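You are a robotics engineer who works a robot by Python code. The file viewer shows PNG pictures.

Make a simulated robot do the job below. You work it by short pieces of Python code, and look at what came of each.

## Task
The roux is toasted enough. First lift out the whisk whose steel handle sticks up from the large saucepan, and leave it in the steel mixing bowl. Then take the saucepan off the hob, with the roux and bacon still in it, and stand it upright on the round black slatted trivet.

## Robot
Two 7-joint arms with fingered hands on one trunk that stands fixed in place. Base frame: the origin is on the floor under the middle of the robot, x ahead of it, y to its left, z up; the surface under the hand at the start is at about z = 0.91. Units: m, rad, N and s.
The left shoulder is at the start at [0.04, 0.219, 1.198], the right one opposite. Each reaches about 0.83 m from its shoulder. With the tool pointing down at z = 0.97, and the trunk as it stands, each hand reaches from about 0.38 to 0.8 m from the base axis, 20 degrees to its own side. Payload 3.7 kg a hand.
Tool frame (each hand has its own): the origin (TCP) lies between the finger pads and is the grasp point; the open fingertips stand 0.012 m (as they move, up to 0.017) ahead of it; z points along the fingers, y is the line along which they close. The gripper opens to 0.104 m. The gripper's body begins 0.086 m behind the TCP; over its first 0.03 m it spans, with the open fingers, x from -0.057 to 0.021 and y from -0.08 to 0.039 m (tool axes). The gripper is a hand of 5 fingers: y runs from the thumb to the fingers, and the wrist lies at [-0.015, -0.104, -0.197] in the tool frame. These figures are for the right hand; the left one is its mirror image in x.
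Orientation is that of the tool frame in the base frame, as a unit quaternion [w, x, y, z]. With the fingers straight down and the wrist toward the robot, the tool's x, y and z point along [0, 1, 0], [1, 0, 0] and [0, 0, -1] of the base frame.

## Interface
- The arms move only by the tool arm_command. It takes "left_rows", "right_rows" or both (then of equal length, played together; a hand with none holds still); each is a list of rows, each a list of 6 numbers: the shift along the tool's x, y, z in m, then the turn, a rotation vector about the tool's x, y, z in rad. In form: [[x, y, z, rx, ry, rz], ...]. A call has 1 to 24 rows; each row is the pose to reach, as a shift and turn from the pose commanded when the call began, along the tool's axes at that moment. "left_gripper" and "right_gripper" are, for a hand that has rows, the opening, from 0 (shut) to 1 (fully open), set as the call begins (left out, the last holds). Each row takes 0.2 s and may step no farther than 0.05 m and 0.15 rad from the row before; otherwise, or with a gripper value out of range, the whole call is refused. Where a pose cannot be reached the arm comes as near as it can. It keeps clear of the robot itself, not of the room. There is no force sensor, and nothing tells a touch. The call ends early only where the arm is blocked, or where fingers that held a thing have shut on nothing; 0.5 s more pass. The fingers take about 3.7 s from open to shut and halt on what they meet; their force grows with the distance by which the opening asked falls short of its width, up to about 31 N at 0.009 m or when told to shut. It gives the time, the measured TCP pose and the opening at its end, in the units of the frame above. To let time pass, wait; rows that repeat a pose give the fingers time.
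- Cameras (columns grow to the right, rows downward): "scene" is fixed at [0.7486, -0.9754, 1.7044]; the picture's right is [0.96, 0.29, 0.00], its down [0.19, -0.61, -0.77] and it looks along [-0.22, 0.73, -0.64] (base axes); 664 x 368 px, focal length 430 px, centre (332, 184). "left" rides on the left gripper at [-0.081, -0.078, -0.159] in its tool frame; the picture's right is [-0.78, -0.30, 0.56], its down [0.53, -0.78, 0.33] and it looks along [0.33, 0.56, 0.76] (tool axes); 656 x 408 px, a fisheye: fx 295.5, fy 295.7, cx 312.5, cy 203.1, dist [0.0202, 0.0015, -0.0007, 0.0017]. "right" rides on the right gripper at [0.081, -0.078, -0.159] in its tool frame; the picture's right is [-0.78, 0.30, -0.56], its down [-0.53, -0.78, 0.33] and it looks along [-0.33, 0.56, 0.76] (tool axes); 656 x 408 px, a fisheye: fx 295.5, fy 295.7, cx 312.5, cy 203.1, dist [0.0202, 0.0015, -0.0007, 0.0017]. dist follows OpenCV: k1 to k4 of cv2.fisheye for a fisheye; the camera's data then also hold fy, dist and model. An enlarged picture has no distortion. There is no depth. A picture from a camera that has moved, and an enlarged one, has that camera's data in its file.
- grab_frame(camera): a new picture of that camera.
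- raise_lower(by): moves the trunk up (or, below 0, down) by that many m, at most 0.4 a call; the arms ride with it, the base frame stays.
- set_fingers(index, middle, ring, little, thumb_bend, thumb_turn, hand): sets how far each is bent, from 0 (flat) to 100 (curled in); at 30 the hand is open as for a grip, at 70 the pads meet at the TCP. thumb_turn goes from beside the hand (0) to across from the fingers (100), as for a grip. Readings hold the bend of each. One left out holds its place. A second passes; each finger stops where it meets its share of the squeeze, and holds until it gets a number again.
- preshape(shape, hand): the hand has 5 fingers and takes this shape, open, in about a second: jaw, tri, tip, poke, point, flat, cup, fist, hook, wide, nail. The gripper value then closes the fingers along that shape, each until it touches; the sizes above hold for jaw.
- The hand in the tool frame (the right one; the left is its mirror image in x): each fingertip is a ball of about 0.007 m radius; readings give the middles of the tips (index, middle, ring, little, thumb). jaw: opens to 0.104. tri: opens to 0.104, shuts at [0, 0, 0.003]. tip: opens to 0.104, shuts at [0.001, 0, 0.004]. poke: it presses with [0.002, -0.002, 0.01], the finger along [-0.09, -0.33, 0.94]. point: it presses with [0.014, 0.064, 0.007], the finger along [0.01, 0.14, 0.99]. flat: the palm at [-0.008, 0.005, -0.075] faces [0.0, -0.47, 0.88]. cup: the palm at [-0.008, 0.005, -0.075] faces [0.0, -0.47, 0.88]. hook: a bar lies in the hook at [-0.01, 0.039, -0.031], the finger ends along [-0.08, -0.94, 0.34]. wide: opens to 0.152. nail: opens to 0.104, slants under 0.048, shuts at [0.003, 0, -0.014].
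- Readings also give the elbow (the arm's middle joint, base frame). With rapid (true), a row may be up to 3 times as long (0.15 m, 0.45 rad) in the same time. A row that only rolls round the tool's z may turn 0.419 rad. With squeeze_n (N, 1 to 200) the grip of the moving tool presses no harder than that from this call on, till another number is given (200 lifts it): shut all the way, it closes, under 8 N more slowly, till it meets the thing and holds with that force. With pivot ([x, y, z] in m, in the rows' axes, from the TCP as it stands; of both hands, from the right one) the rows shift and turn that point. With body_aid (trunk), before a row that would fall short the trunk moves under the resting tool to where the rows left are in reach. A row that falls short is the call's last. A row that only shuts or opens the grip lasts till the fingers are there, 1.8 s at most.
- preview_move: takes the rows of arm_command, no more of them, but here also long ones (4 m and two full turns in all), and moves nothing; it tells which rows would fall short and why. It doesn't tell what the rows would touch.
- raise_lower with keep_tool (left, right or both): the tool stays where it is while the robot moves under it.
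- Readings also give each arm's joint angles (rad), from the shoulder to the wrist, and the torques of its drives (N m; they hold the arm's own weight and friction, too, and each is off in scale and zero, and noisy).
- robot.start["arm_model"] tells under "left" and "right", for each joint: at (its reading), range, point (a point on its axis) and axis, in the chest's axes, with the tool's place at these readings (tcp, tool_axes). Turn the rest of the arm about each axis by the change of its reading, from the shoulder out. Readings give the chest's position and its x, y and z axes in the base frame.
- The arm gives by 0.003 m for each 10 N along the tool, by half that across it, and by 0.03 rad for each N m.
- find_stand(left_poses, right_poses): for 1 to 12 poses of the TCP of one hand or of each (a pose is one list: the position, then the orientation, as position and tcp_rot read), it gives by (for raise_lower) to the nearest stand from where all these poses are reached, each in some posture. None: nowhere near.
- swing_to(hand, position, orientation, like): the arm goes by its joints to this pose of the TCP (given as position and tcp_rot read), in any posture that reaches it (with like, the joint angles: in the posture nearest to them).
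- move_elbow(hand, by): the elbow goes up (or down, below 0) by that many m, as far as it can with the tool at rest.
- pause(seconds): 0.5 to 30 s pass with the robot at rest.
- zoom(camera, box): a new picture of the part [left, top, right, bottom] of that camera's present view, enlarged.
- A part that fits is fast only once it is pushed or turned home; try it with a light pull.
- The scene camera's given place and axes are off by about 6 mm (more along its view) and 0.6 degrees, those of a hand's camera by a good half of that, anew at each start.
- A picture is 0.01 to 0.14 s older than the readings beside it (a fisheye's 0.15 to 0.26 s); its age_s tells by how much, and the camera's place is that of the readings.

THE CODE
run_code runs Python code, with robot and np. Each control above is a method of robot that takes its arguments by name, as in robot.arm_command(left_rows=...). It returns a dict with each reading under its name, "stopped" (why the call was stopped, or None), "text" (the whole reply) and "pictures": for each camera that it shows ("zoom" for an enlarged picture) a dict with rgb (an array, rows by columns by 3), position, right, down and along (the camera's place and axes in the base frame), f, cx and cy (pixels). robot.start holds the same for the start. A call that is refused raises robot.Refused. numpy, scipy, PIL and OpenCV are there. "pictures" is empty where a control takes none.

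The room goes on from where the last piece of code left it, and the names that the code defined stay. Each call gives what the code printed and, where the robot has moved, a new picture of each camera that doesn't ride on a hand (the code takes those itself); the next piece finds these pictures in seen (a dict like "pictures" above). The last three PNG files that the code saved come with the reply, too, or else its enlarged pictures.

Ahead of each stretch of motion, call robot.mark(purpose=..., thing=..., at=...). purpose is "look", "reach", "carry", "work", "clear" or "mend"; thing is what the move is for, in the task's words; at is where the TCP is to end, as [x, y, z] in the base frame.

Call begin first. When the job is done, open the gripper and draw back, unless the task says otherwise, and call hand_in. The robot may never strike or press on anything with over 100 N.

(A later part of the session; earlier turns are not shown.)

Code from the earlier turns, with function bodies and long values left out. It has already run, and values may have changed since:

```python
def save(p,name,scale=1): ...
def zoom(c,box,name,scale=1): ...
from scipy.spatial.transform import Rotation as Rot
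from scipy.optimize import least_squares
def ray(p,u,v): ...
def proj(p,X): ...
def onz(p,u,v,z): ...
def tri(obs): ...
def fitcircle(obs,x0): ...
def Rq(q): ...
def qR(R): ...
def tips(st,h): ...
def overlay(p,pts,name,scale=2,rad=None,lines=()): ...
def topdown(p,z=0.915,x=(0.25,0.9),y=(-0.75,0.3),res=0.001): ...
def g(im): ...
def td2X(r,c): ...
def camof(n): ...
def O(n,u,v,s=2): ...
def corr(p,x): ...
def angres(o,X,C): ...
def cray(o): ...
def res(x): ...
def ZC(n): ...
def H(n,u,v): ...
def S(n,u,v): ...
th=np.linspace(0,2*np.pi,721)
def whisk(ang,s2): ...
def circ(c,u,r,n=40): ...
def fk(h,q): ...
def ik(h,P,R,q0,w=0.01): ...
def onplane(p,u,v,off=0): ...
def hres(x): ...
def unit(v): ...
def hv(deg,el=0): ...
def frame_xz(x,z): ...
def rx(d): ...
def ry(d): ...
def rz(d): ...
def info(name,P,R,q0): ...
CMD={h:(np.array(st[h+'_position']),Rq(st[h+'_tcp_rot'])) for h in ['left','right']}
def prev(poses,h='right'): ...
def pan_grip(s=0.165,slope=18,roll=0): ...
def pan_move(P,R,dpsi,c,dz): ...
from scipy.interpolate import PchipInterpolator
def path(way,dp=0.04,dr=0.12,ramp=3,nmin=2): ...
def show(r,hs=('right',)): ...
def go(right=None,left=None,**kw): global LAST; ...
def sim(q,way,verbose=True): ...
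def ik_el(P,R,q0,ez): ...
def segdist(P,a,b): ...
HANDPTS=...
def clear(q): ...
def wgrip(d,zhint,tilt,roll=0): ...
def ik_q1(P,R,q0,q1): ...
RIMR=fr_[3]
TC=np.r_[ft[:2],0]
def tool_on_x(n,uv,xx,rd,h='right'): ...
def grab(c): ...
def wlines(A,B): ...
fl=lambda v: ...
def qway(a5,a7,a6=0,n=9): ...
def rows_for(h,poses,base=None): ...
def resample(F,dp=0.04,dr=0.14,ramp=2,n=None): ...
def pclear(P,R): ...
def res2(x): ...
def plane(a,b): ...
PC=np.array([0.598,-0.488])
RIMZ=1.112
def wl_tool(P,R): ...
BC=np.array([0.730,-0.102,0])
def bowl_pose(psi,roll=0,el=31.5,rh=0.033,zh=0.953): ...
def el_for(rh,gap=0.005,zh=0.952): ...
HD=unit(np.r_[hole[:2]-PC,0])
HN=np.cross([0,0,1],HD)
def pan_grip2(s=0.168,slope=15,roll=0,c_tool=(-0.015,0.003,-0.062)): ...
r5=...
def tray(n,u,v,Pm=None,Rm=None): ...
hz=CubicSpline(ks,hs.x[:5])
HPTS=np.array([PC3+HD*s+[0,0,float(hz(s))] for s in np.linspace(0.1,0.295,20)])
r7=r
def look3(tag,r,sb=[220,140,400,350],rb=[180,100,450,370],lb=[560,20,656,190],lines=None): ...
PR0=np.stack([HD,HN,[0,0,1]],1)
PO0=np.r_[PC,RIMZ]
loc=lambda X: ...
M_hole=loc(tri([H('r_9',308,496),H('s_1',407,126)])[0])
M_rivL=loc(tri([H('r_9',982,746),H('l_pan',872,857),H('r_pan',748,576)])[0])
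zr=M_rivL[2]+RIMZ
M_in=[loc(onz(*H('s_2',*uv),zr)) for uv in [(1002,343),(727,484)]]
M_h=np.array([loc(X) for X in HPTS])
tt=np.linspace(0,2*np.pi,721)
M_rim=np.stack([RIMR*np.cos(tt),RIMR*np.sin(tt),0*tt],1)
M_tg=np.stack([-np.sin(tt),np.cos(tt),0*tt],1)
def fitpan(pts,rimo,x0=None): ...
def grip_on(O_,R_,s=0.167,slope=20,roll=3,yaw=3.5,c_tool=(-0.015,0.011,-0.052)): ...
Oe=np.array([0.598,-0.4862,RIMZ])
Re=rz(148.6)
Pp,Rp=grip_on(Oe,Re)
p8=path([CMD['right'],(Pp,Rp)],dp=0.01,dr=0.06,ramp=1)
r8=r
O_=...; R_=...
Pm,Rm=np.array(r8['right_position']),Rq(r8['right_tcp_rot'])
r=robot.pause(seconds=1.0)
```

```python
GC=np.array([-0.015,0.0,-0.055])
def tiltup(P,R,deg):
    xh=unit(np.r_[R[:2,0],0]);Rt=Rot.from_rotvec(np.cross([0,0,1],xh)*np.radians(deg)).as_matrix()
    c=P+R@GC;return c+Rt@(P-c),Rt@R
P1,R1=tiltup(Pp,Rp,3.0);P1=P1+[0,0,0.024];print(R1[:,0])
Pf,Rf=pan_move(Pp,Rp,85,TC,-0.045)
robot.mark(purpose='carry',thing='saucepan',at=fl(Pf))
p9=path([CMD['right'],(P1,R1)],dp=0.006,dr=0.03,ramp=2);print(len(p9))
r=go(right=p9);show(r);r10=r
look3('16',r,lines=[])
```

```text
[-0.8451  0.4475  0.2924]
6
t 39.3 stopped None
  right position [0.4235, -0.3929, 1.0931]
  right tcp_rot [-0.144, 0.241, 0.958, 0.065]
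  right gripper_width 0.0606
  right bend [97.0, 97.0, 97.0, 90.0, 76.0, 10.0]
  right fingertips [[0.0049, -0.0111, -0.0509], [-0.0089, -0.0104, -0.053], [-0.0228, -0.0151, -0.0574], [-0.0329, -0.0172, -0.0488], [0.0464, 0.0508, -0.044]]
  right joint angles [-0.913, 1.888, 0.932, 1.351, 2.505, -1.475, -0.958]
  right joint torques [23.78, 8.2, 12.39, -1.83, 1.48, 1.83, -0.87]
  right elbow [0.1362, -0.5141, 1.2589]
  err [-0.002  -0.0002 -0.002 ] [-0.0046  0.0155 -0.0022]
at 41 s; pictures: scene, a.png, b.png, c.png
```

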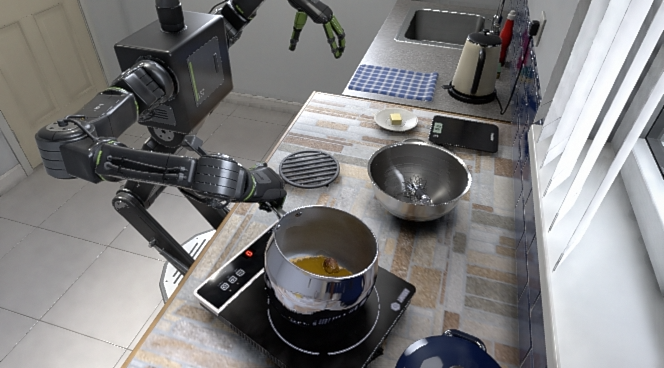

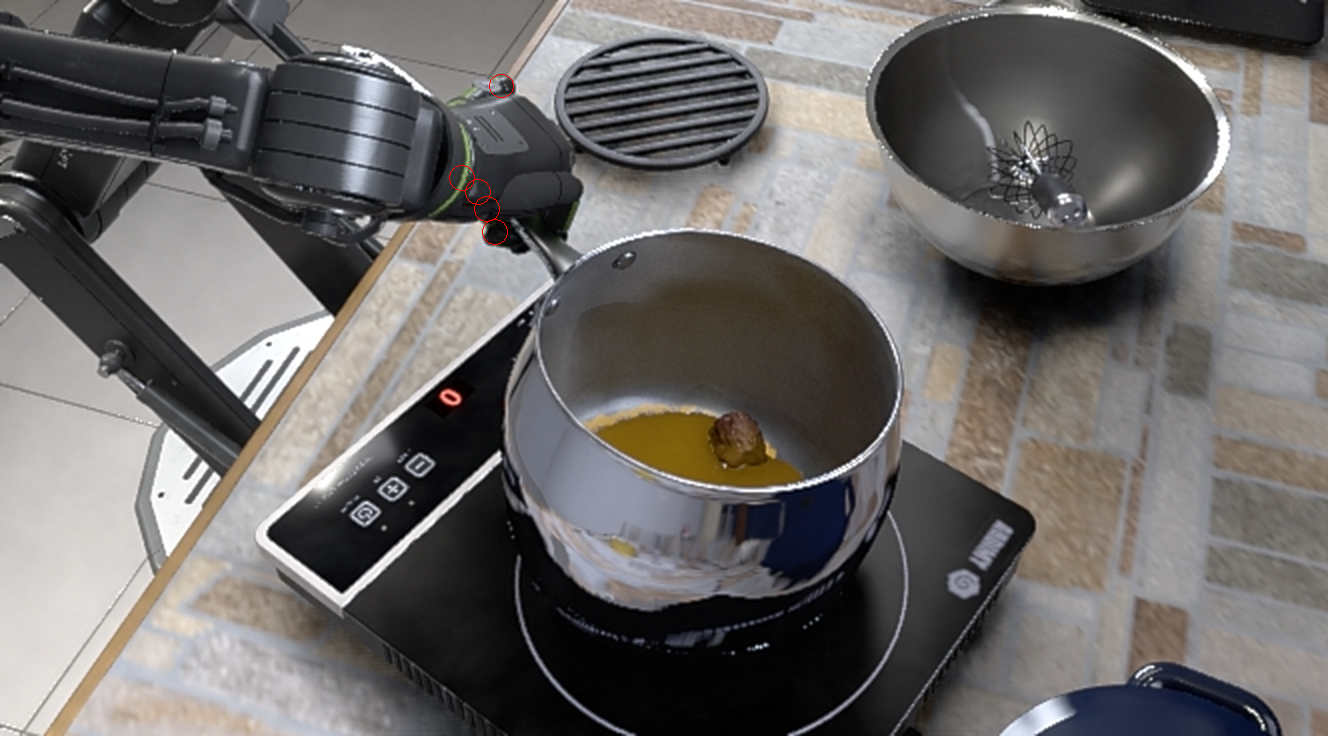

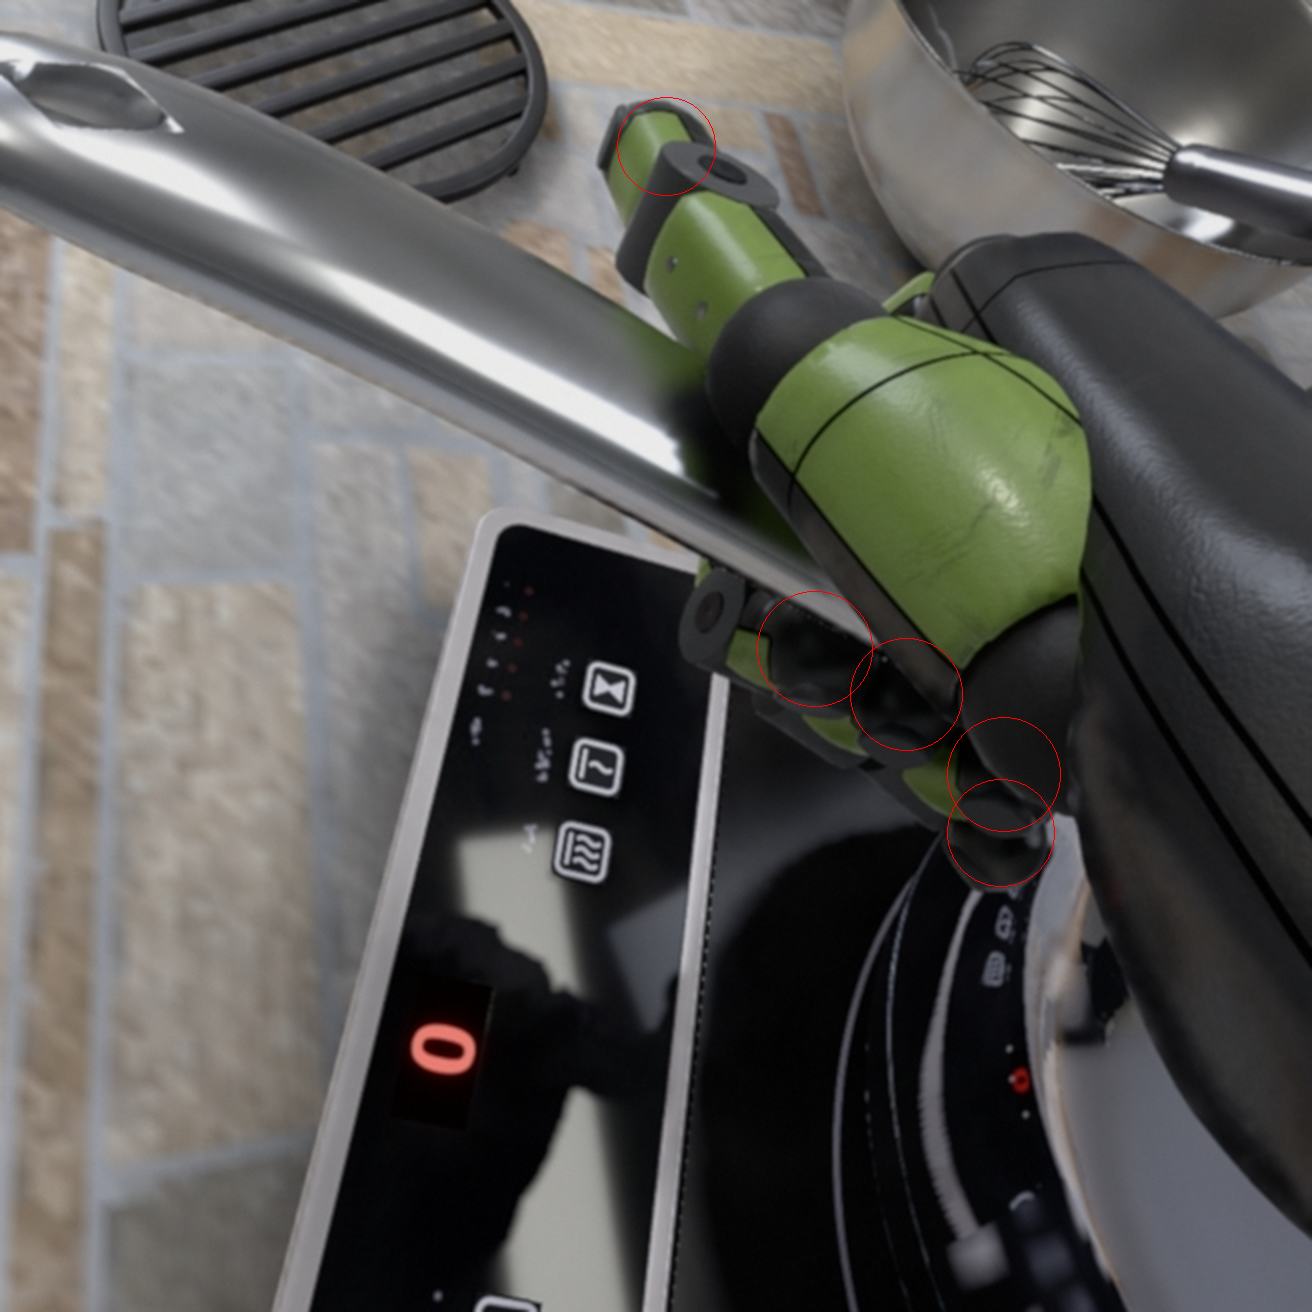

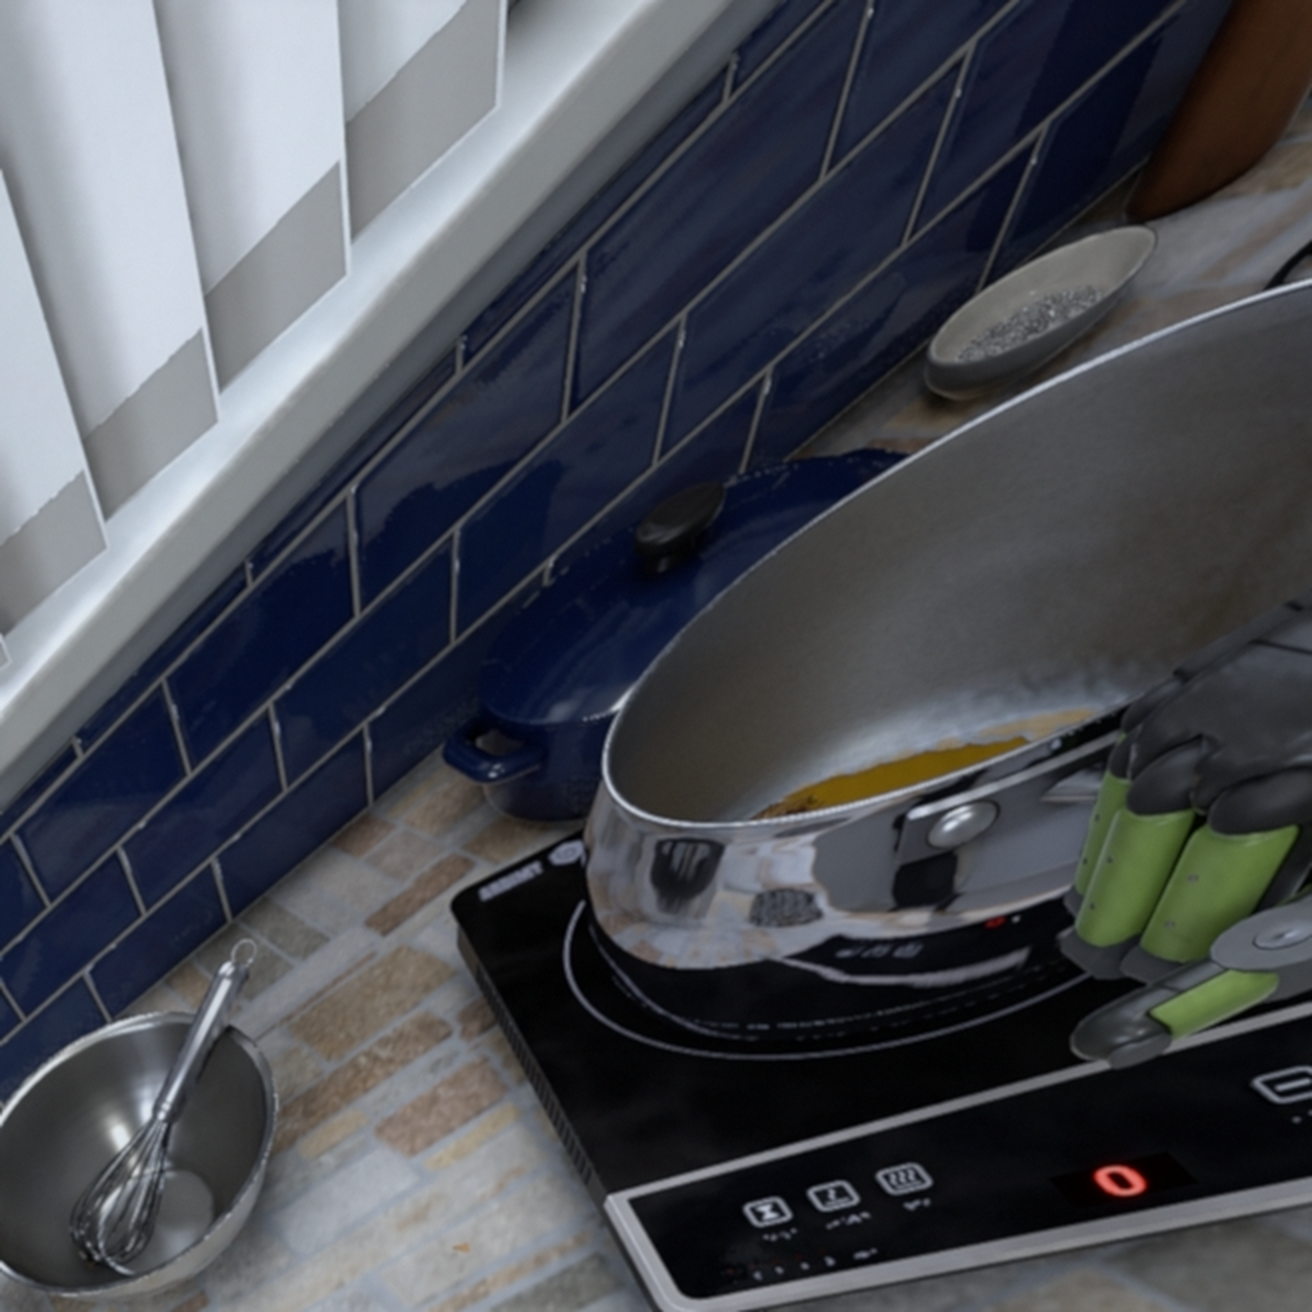

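```python
O_,R_=fitpan([(M_hole,H('r_16',90,95)),(M_rivL,H('l_16',964,824)),(M_in[0],H('s_16',624,260)),(M_in[1],H('s_16',552,306))],
 [H('s_16',*a) for a in [(690,230),(537,330),(902,385),(750,489),(600,440),(860,458),(820,268)]]+[H('l_16',*a) for a in [(606,765),(720,823),(900,793),(800,532),(1050,377),(1250,298)]],(O_,R_))
Pm,Rm=np.array(r10['right_position']),Rq(r10['right_tcp_rot'])
print(((O_+M_h@R_.T-Pm)@Rm)[3:12])
HOBZ=tri([H('r_14',490,1046),H('l_14',1119,1180),H('s_14',451,397)]);print(HOBZ)
M_bot=np.stack([0.08*np.cos(tt),0.08*np.sin(tt),0*tt-(RIMZ-0.970)],1)
print('lowest',(O_+M_bot@R_.T)[:,2].min())
def jac(q):
    P,R,_=fk('right',q);J=np.zeros((6,7))
    for i in range(7):
        dq=np.array(q,float);dq[i]+=1e-5;P2,R2,_=fk('right',dq);J[:3,i]=(P2-P)/1e-5;J[3:,i]=Rot.from_matrix(R2@R.T).as_rotvec()/1e-5
    return J
J=jac(r10['right_joint angles']);com=O_+R_@[0.025,0,-0.085];F_=np.array([0,0,1.]);k=J.T@np.r_[F_,np.cross(com-Pm,F_)]
print('per N',k,'delta',np.array(r10['right_joint torques'])-r5['right_joint torques'])
```

```text
rim centre [ 0.6007 -0.4744  1.1262] up [0.1266 0.1368 0.9825] heading 157.6 handle-up tilt 3.8 side tilt 10.0 maxres 0.0016535656172358343
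[[-0.0513 -0.0005 -0.0507]
 [-0.0402 -0.0005 -0.0525]
 [-0.0292 -0.0007 -0.0541]
 [-0.0183 -0.0008 -0.0552]
 [-0.0075 -0.0011 -0.056 ]
 [ 0.0032 -0.0015 -0.0565]
 [ 0.0138 -0.0019 -0.0566]
 [ 0.0243 -0.0025 -0.0564]
 [ 0.0347 -0.0031 -0.0558]]
(array([ 0.4094, -0.4309,  0.9702]), [0.0006804703715335615, 0.0005160345883018151, 0.0004214367741978466])
lowest 0.9718256171668349
per N [ 0.524   0.1546  0.4355 -0.0812  0.0472  0.1005 -0.0856] delta [ 8.59  1.71  4.76 -1.23  0.51  1.1  -0.8 ]
at 41 s; pictures: none, as the robot has not moved
```

```python
def level(P,R,up,frac=1.0):
    ax=np.cross(up,[0,0,1]);Rt=Rot.from_rotvec(unit(ax)*np.arcsin(np.linalg.norm(ax))*frac).as_matrix()
    c=P+R@GC;return c+Rt@(P-c),Rt@R
P2,R2=level(P1,R1,R_[:,2]);P2=P2+[0,0,0.004]
def rel(O_,R_):
    P,R=CMD['right'];return R.T@(O_-P),R.T@R_
def hand_for(O,Rw,rl):
    R=Rw@rl[1].T;return O-R@rl[0],R
rl=rel(O_,R_)
ft=fitcircle([S('s_h',*a) for a in [(329,90),(440,18),(552,85),(440,157),(370,35),(520,40),(360,135),(520,135)]]+\
 [H('l_tr',*a) for a in [(112,540),(510,164),(1039,660),(640,1039),(250,255),(880,320),(940,920),(280,900)]]+\
 [H('r_tr',*a) for a in [(271,660),(660,401),(1203,760),(810,1030)]]+[H('r_9',*a) for a in [(107,165),(285,51),(493,200),(320,326)]],[.4,0,.93,.09])[0];print(ft)
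TC=np.r_[ft[:2],0];TZ=ft[2]+0.002;PH=RIMZ-0.970
p10=path([CMD['right'],(P2,R2)],dp=0.008,dr=0.04,ramp=2)
for hf in [225,235,245,255]:
    seq=[(P2,R2),hand_for(np.array([0.53,-0.27,1.135]),rz((157+hf)/2),rl),hand_for(TC+[0,0,TZ+PH+0.03],rz(hf),rl),hand_for(TC+[0,0,TZ+PH-0.008],rz(hf),rl)]
    P,R=seq[-1];print(hf,P,P+R@HANDPTS[6],prev(seq)['text'].split('\n')[0][:150])
r=go(right=p10);show(r);r11=r
look3('17',r,lines=[])
```

```text
[ 0.4178 -0.0449  0.9249  0.0892]
225 [ 0.2715 -0.1683  1.0192] [ 0.4112 -0.2412  1.1774] every row is in reach
235 [ 0.2952 -0.1918  1.0192] [ 0.4453 -0.2394  1.1774] every row is in reach
245 [ 0.3225 -0.2109  1.0192] [ 0.4787 -0.2316  1.1774] every row is in reach
255 [ 0.3528 -0.2249  1.0192] [ 0.5102 -0.2182  1.1774] every row is in reach
t 43.2 stopped None
  right position [0.4303, -0.3864, 1.0971]
  right tcp_rot [-0.1, 0.23, 0.958, 0.141]
  right gripper_width 0.0607
  right bend [97.0, 98.0, 98.0, 90.0, 76.0, 10.0]
  right fingertips [[0.0044, -0.0108, -0.0528], [-0.0093, -0.0104, -0.054], [-0.0249, -0.0138, -0.0605], [-0.0339, -0.0178, -0.048], [0.0463, 0.0503, -0.043]]
  right joint angles [-0.932, 1.82, 0.956, 1.377, 2.599, -1.401, -1.063]
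  right joint torques [25.12, 8.92, 14.96, -1.53, 2.4, 2.35, -1.65]
  right elbow [0.1241, -0.5217, 1.2444]
  err [-0.0013 -0.0004 -0.0019] [0.0043 0.0141 0.0071]
at 44 s; pictures: scene, a.png, b.png, c.png
```

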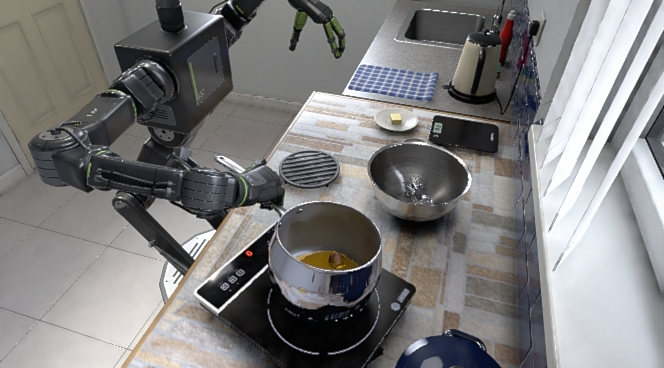

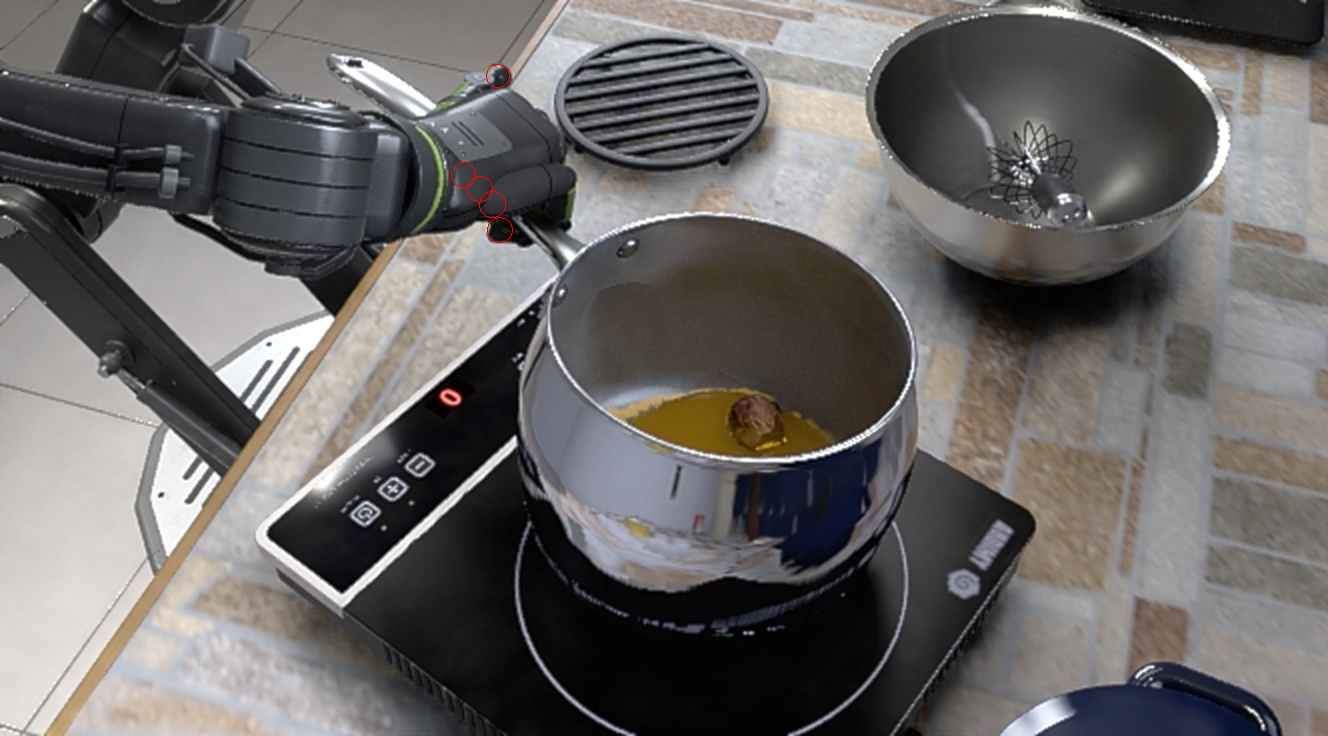

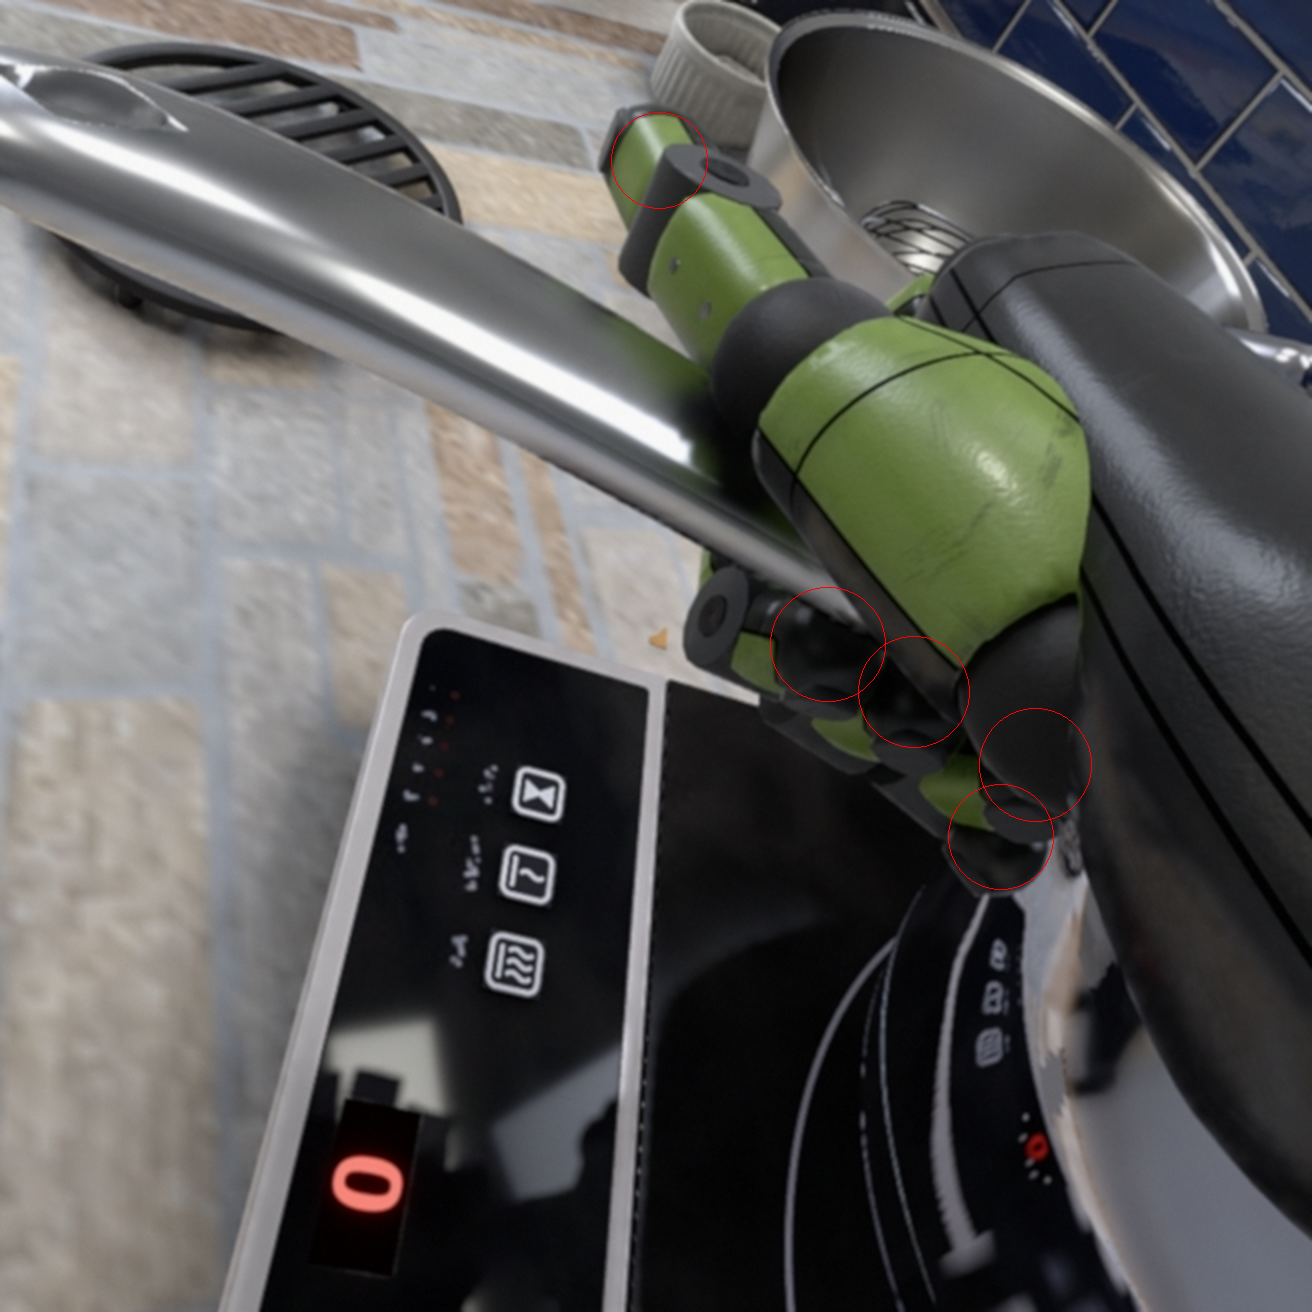

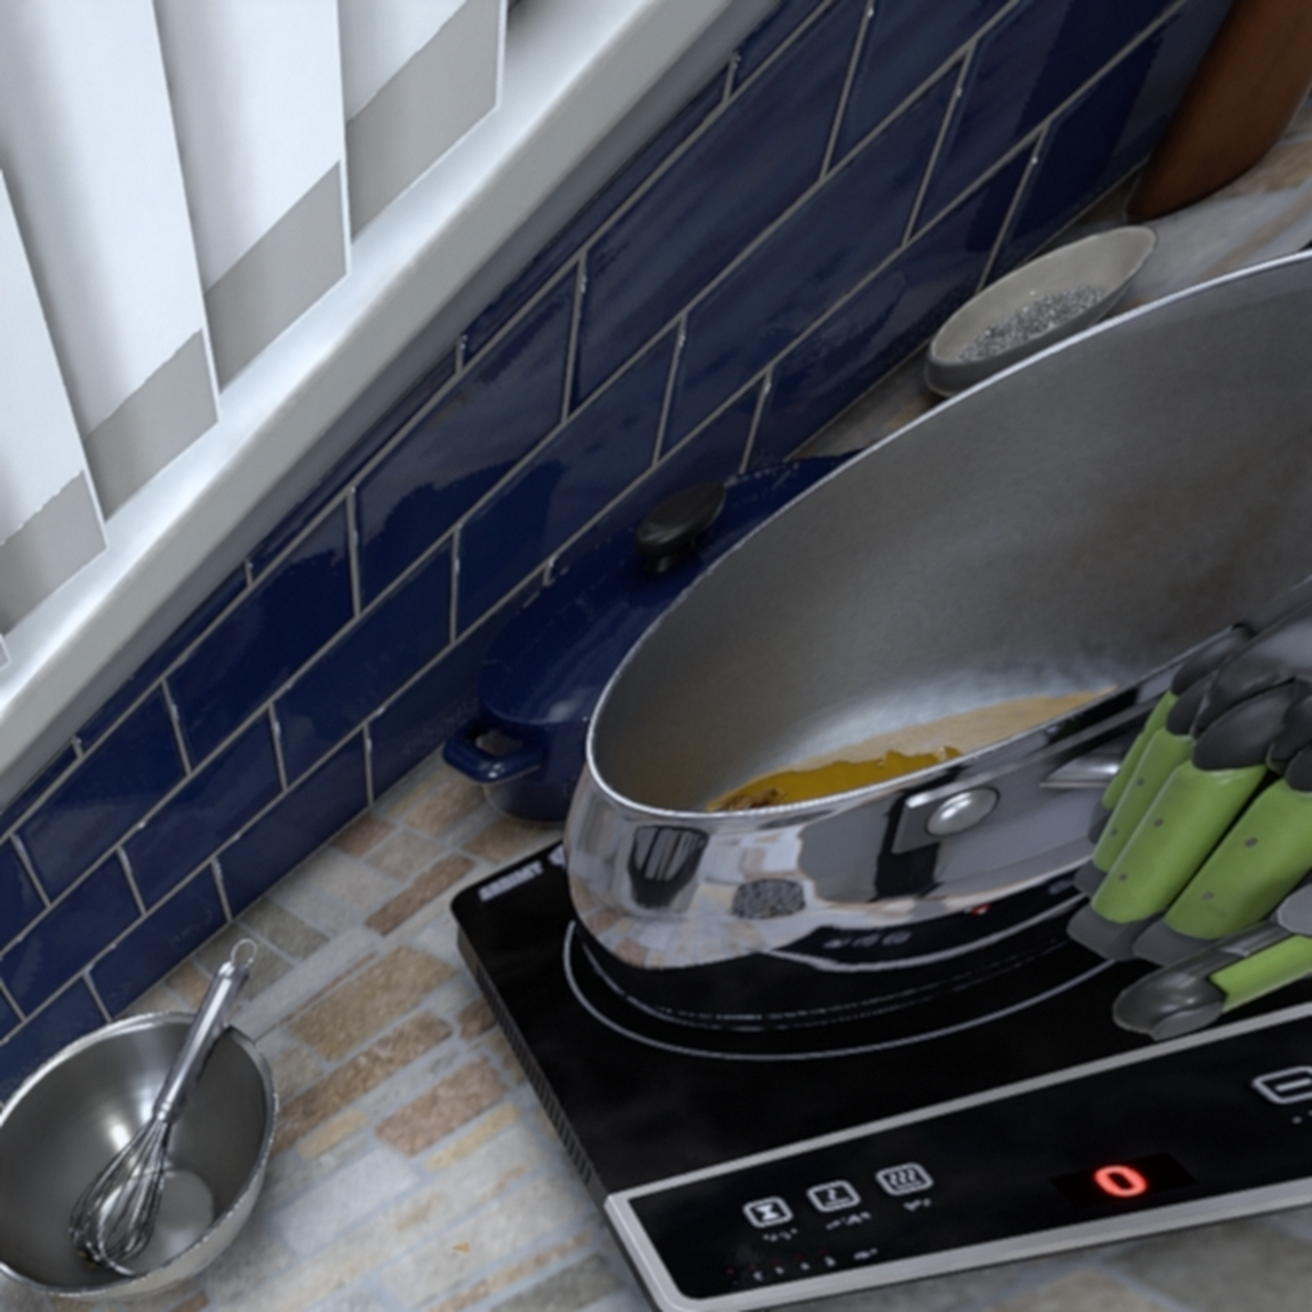

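```python
O_,R_=fitpan([(M_hole,H('r_17',92,97)),(M_hole,H('s_17',347,62)),(M_rivL,H('l_17',963,811)),(M_in[0],H('s_17',627,248)),(M_in[1],H('s_17',561,296))],
 [H('s_17',*a) for a in [(700,214),(549,320),(914,350),(760,460),(610,415),(870,432),(830,247)]]+[H('l_17',*a) for a in [(590,750),(700,815),(900,780),(800,500),(1050,350),(1250,271)]],(O_,R_))
Pm,Rm=np.array(r11['right_position']),Rq(r11['right_tcp_rot'])
print(((O_+M_h@R_.T-Pm)@Rm)[3:12])
print('lowest',(O_+M_bot@R_.T)[:,2].min())
J=jac(r11['right_joint angles']);com=O_+R_@[0.025,0,-0.085];k=J.T@np.r_[F_,np.cross(com-Pm,F_)]
print('per N',k,'delta',np.array(r11['right_joint torques'])-r5['right_joint torques'])
print(Rot.from_matrix(Rm.T@R_@rx(180)).as_euler('xyz',degrees=True))
r=robot.grab_frame(camera='right');print(r['text'])
zoom('scene',[220,140,400,350],'s_18',2);zoom('right',[180,100,450,370],'r_18',2)
```

```text
rim centre [ 0.6045 -0.4664  1.1356] up [0.0949 0.1419 0.9853] heading 161.5 handle-up tilt 2.6 side tilt 9.5 maxres 0.0015492676653273418
[[-0.0507 -0.003  -0.0518]
 [-0.0397 -0.0029 -0.0541]
 [-0.0288 -0.003  -0.056 ]
 [-0.0179 -0.0032 -0.0576]
 [-0.0072 -0.0035 -0.0589]
 [ 0.0035 -0.004  -0.0598]
 [ 0.0141 -0.0046 -0.0604]
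 [ 0.0246 -0.0053 -0.0607]
 [ 0.035  -0.0062 -0.0606]]
lowest 0.9820447224893111
per N [ 0.5291  0.1471  0.464  -0.0658  0.0714  0.1001 -0.1044] delta [ 9.93  2.43  7.33 -0.93  1.43  1.62 -1.58]
[ 24.7572 -10.2229  -9.4934]
taken
s_18 (368, 664, 3) {'position': array([ 0.7486, -0.9754,  1.7044]), 'right': array([0.9572, 0.2894, 0.    ]), 'down': array([ 0.1857, -0.6143, -0.7669]), 'along': array([-0.2219,  0.7341, -0.6418]), 'f': 753.6, 'cx': 370.6, 'cy': 77.1, 'age_s': 0.084}
r_18 (656, 656, 3) {'position': array([ 0.3421, -0.4705,  1.2498]), 'right': array([ 0.8873, -0.2446,  0.391 ]), 'down': array([ 0.0596, -0.7798, -0.6232]), 'along': array([ 0.4573,  0.5763, -0.6773]), 'f': 596.4, 'cx': 320.7, 'cy': 241.1, 'age_s': 0.156}
at 44 s; pictures: s_18.png, r_18.png
```

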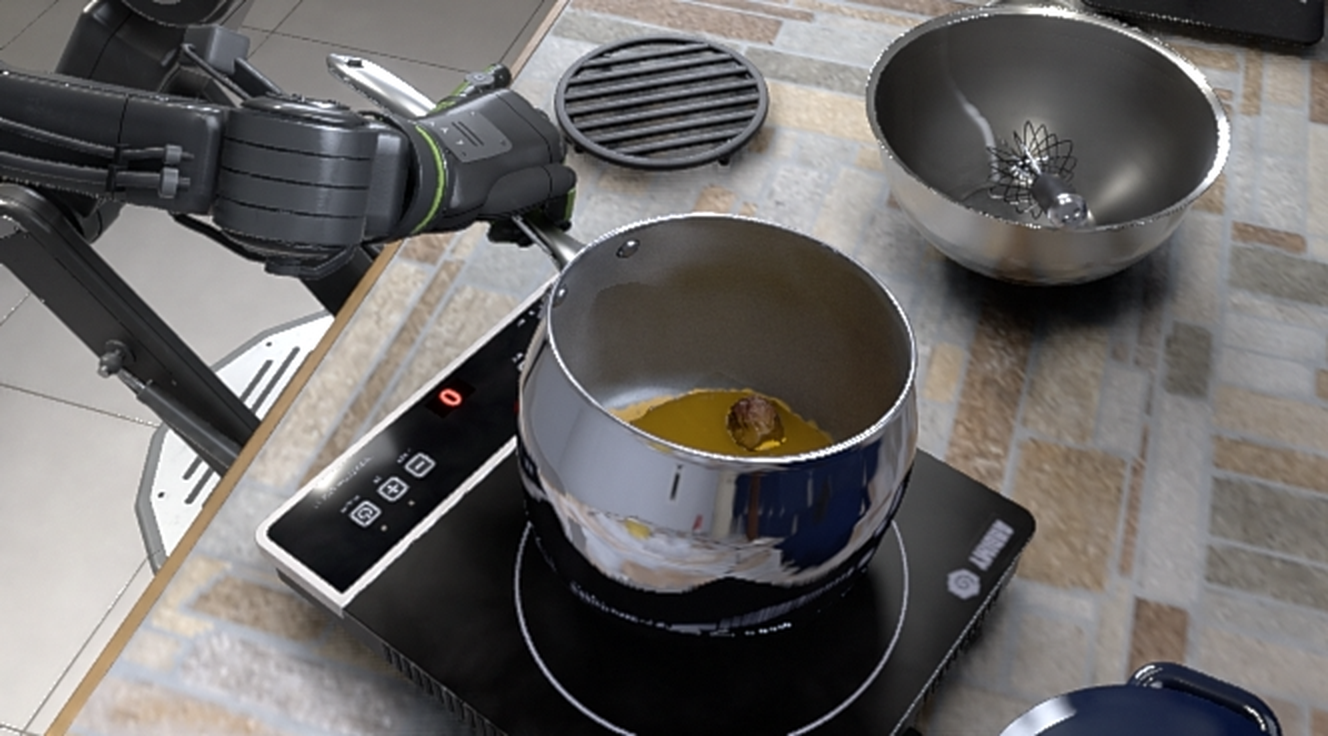

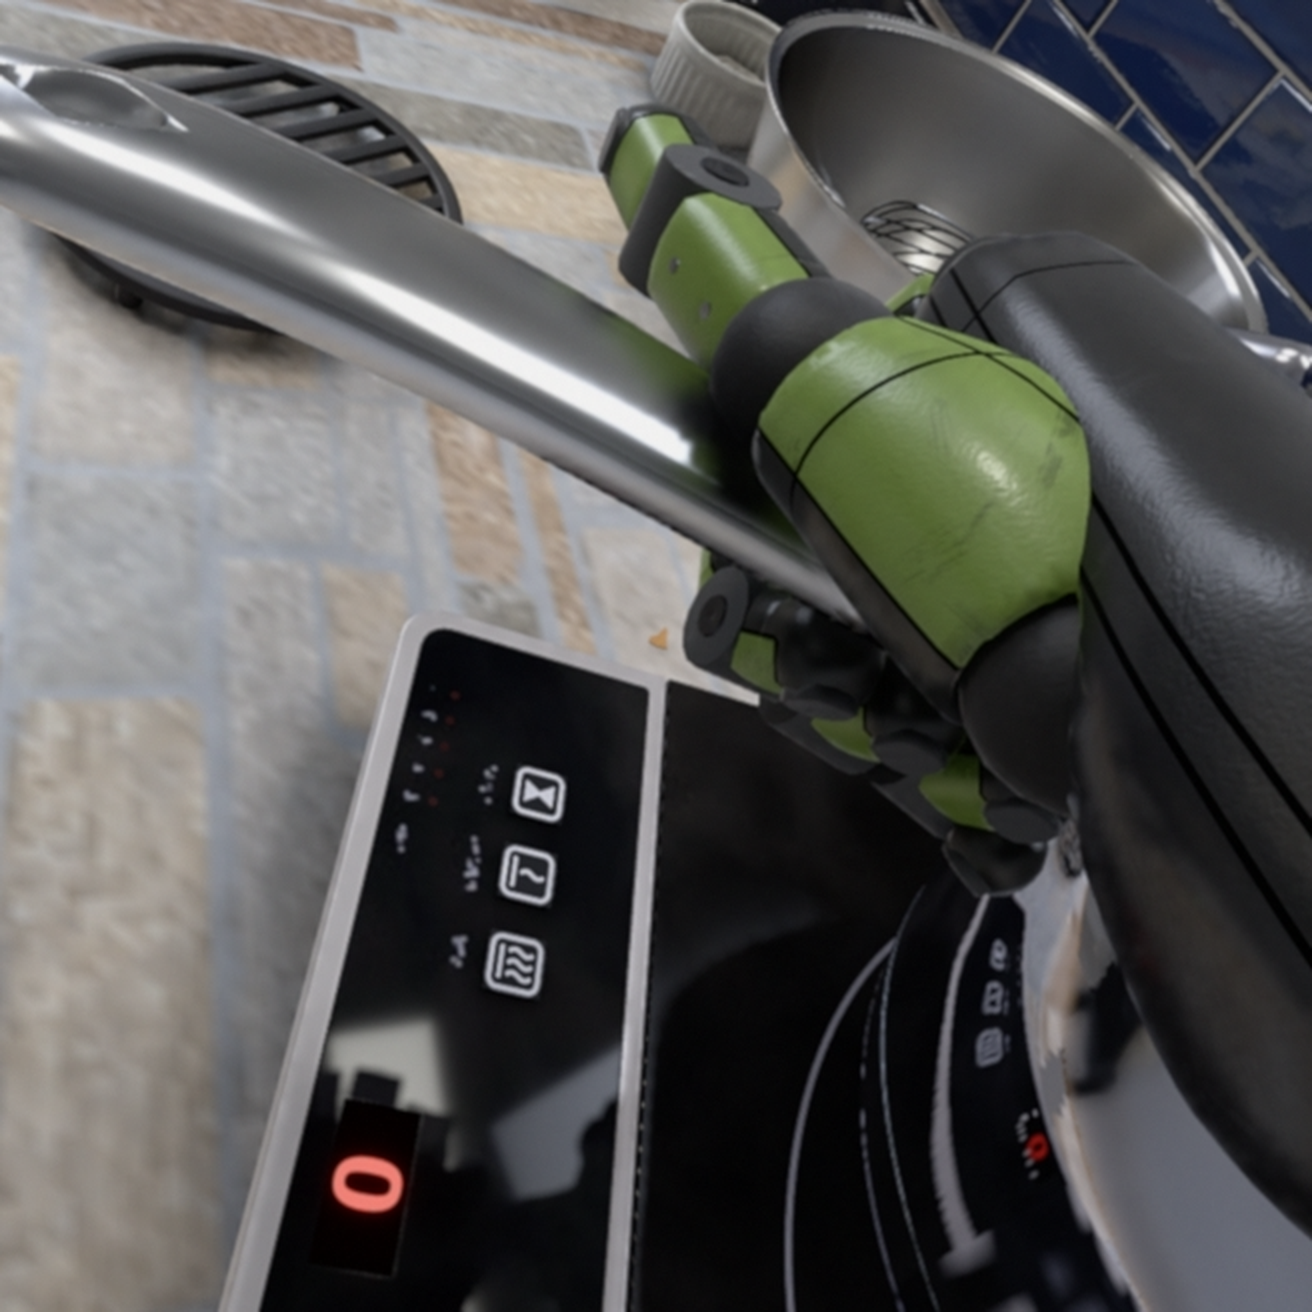

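```python
for uv in [(548,212),(165,495),(510,968),(975,640)]:
    X=onz(*H('l_tr',*uv),0.912)-TC;print('foot',round(np.degrees(np.arctan2(X[1],X[0]))),round(np.hypot(X[0],X[1]),3))
rl=rel(O_,R_);Ob=O_-PH*R_[:,2];print('bottom centre',Ob)
def att(hf,side,nose): return rz(hf)@ry(-nose)@rx(side)
print(np.degrees(Rot.from_matrix(att(161.5,9.5,2.6).T@R_).magnitude()))
def camclear(q):
    P,R,pts=fk('right',q);return segdist(P+R@HANDPTS[5],pts[4],pts[5])[0]
qc=np.array(r11['right_joint angles']);print('now',camclear(qc),'earlier',camclear(np.array(r8['right_joint angles'])))
for hf in [205,215,225,235,245]:
  for side in [9.5,5]:
    Rw=att(hf,side,2.0);P,R=hand_for(TC+[0,0,TZ]+PH*Rw[:,2],Rw,rl)
    s=''
    for ez in [1.30,1.36,1.42]:
        q=ik_el(P,R,qc,ez);s+=' | %.2f q=%s cam %.3f'%(fk('right',q)[2][3][2],np.round(q[[0,1,4,5,6]],2),camclear(q))
    print(hf,side,np.round(P+R@HANDPTS[6],2),s)
```

```text
foot -34 0.081
foot 53 0.081
foot 145 0.08
foot -123 0.079
bottom centre [ 0.5911 -0.4866  0.9957]
0.04229272909761106
now 0.07510772863975611 earlier 0.07543437666708264
205 9.5 [ 0.33 -0.21  1.19]  | 1.30 q=[-1.02  2.25  2.7  -0.75 -1.16] cam 0.103 | 1.33 q=[-0.91  2.32  2.84 -0.71 -1.3 ] cam 0.104 | 1.33 q=[-0.9   2.32  2.84 -0.71 -1.3 ] cam 0.104
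205 5 [ 0.34 -0.22  1.18]  | 1.30 q=[-0.99  2.23  2.83 -0.78 -1.33] cam 0.101 | 1.30 q=[-0.98  2.23  2.84 -0.78 -1.34] cam 0.102 | 1.31 q=[-0.97  2.24  2.84 -0.77 -1.34] cam 0.102
215 9.5 [ 0.36 -0.22  1.19]  | 1.30 q=[-1.02  2.26  2.74 -0.98 -1.35] cam 0.093 | 1.32 q=[-0.92  2.32  2.84 -0.94 -1.45] cam 0.094 | 1.33 q=[-0.91  2.32  2.84 -0.94 -1.45] cam 0.094
215 5 [ 0.37 -0.23  1.18]  | 1.30 q=[-1.01  2.25  2.84 -1.02 -1.47] cam 0.090 | 1.30 q=[-1.    2.25  2.84 -1.02 -1.47] cam 0.090 | 1.30 q=[-0.99  2.25  2.84 -1.02 -1.47] cam 0.090
225 9.5 [ 0.39 -0.23  1.19]  | 1.30 q=[-1.04  2.29  2.75 -1.19 -1.5 ] cam 0.079 | 1.33 q=[-0.93  2.36  2.84 -1.15 -1.61] cam 0.082 | 1.33 q=[-0.93  2.36  2.84 -1.15 -1.61] cam 0.082
225 5 [ 0.4  -0.24  1.18]  | 1.30 q=[-1.04  2.29  2.83 -1.24 -1.6 ] cam 0.075 | 1.30 q=[-1.02  2.3   2.84 -1.24 -1.61] cam 0.076 | 1.31 q=[-1.01  2.3   2.84 -1.23 -1.61] cam 0.076
235 9.5 [ 0.42 -0.23  1.19]  | 1.30 q=[-1.07  2.34  2.73 -1.38 -1.65] cam 0.064 | 1.33 q=[-0.94  2.43  2.84 -1.34 -1.78] cam 0.071 | 1.33 q=[-0.94  2.43  2.84 -1.33 -1.78] cam 0.071
235 5 [ 0.44 -0.24  1.18]  | 1.30 q=[-1.07  2.36  2.81 -1.44 -1.73] cam 0.061 | 1.31 q=[-1.03  2.39  2.84 -1.43 -1.77] cam 0.063 | 1.31 q=[-1.02  2.39  2.84 -1.42 -1.78] cam 0.063
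245 9.5 [ 0.45 -0.22  1.19]  | 1.30 q=[-1.1   2.41  2.7  -1.56 -1.8 ] cam 0.053 | 1.34 q=[-0.95  2.54  2.84 -1.49 -1.97] cam 0.066 | 1.34 q=[-0.94  2.54  2.84 -1.49 -1.98] cam 0.067
245 5 [ 0.47 -0.23  1.18]  | 1.30 q=[-1.11  2.45  2.77 -1.62 -1.87] cam 0.052 | 1.32 q=[-1.03  2.51  2.84 -1.59 -1.96] cam 0.059 | 1.32 q=[-1.03  2.51  2.84 -1.59 -1.96] cam 0.059
at 44 s; pictures: none, as the robot has not moved
```

```python
HF=227
Bend=TC+[0,0,TZ+0.0137+0.016]+0.004*hv(122+180)
n=24;v=np.array([min(1,(i+1)/6.5,(n-i)/6.5) for i in range(n)]);us=np.cumsum(v)/v.sum()
zf=PchipInterpolator([0,0.12,0.55,0.68,1],[Ob[2],Ob[2]+0.016,Ob[2]+0.016,Ob[2]+0.006,Bend[2]])
p11=[];m=[];q=qc.copy()
for u_ in us:
    B=Ob+(Bend-Ob)*u_+0.028*np.sin(np.pi*u_)*np.array([-0.93,-0.37,0]);B[2]=zf(u_)
    Rw=att(161.5+(HF-161.5)*u_**1.3,9.5,2.6-1.6*u_)
    P,R=hand_for(B+PH*Rw[:,2],Rw,rl);p11.append((P,R))
    q=ik_el(P,R,q,1.245+0.05*u_)
    tip=B+PH*Rw[:,2]+Rw@M_h[-1];pts=fk('right',q)[2]
    m.append([np.linalg.norm((B+0.06*Rw[:,2]-BC)[:2])-0.129-0.108,camclear(q),-q[4],q[0],min(segdist(tip,pts[1],pts[3])[0],segdist(tip,pts[3],pts[5])[0]),tip[0]])
m=np.array(m).min(0);print(m,p11[0][0]-CMD['right'][0])
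tx=prev(p11)['text'];print(tx[:150])
if tx.startswith('every') and m[0]>0.035 and m[1]>0.068 and m[4]>0.09:
    robot.mark(purpose='carry',thing='saucepan',at=fl(p11[-1][0]+[0.012,-0.018,-0.028]))
    r=go(right=p11);show(r);r12=r
    tcirc=np.stack([TC[0]+0.089*np.cos(th),TC[1]+0.089*np.sin(th),np.full_like(th,TZ)],1)
    Op=Bend+PH*Rw[:,2]
    look3('19',r,lines=[Op+M_rim@Rw.T,tcirc],sb=[200,70,380,220],lb=[370,190,640,408])
```

```text
[ 0.0552  0.0706 -2.7328 -1.0418  0.1245  0.1714] [-0.0024  0.003   0.0013]
every row is in reach
right fingertips at the last pose, as now bent (base frame): [[0.28, -0.168, 1.101], [0.29, -0.159, 1.099], [0.305, -0.152, 1.10
t 49.6 stopped None
  right position [0.2592, -0.1532, 1.0523]
  right tcp_rot [-0.142, -0.329, 0.931, 0.069]
  right gripper_width 0.0606
  right bend [97.0, 98.0, 98.0, 90.0, 76.0, 10.0]
  right fingertips [[0.0044, -0.0108, -0.0528], [-0.0103, -0.0106, -0.0551], [-0.0249, -0.0138, -0.0605], [-0.0339, -0.0178, -0.048], [0.0463, 0.0503, -0.043]]
  right joint angles [-1.037, 2.232, 0.965, 2.053, 2.719, -1.293, -1.44]
  right joint torques [22.59, 2.19, 12.08, -1.69, 2.56, 1.41, -1.7]
  right elbow [0.2294, -0.4595, 1.2952]
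  err [-0.0012  0.0006 -0.0023] [0.0119 0.0042 0.0036]
at 51 s; pictures: scene, a.png, b.png, c.png
```

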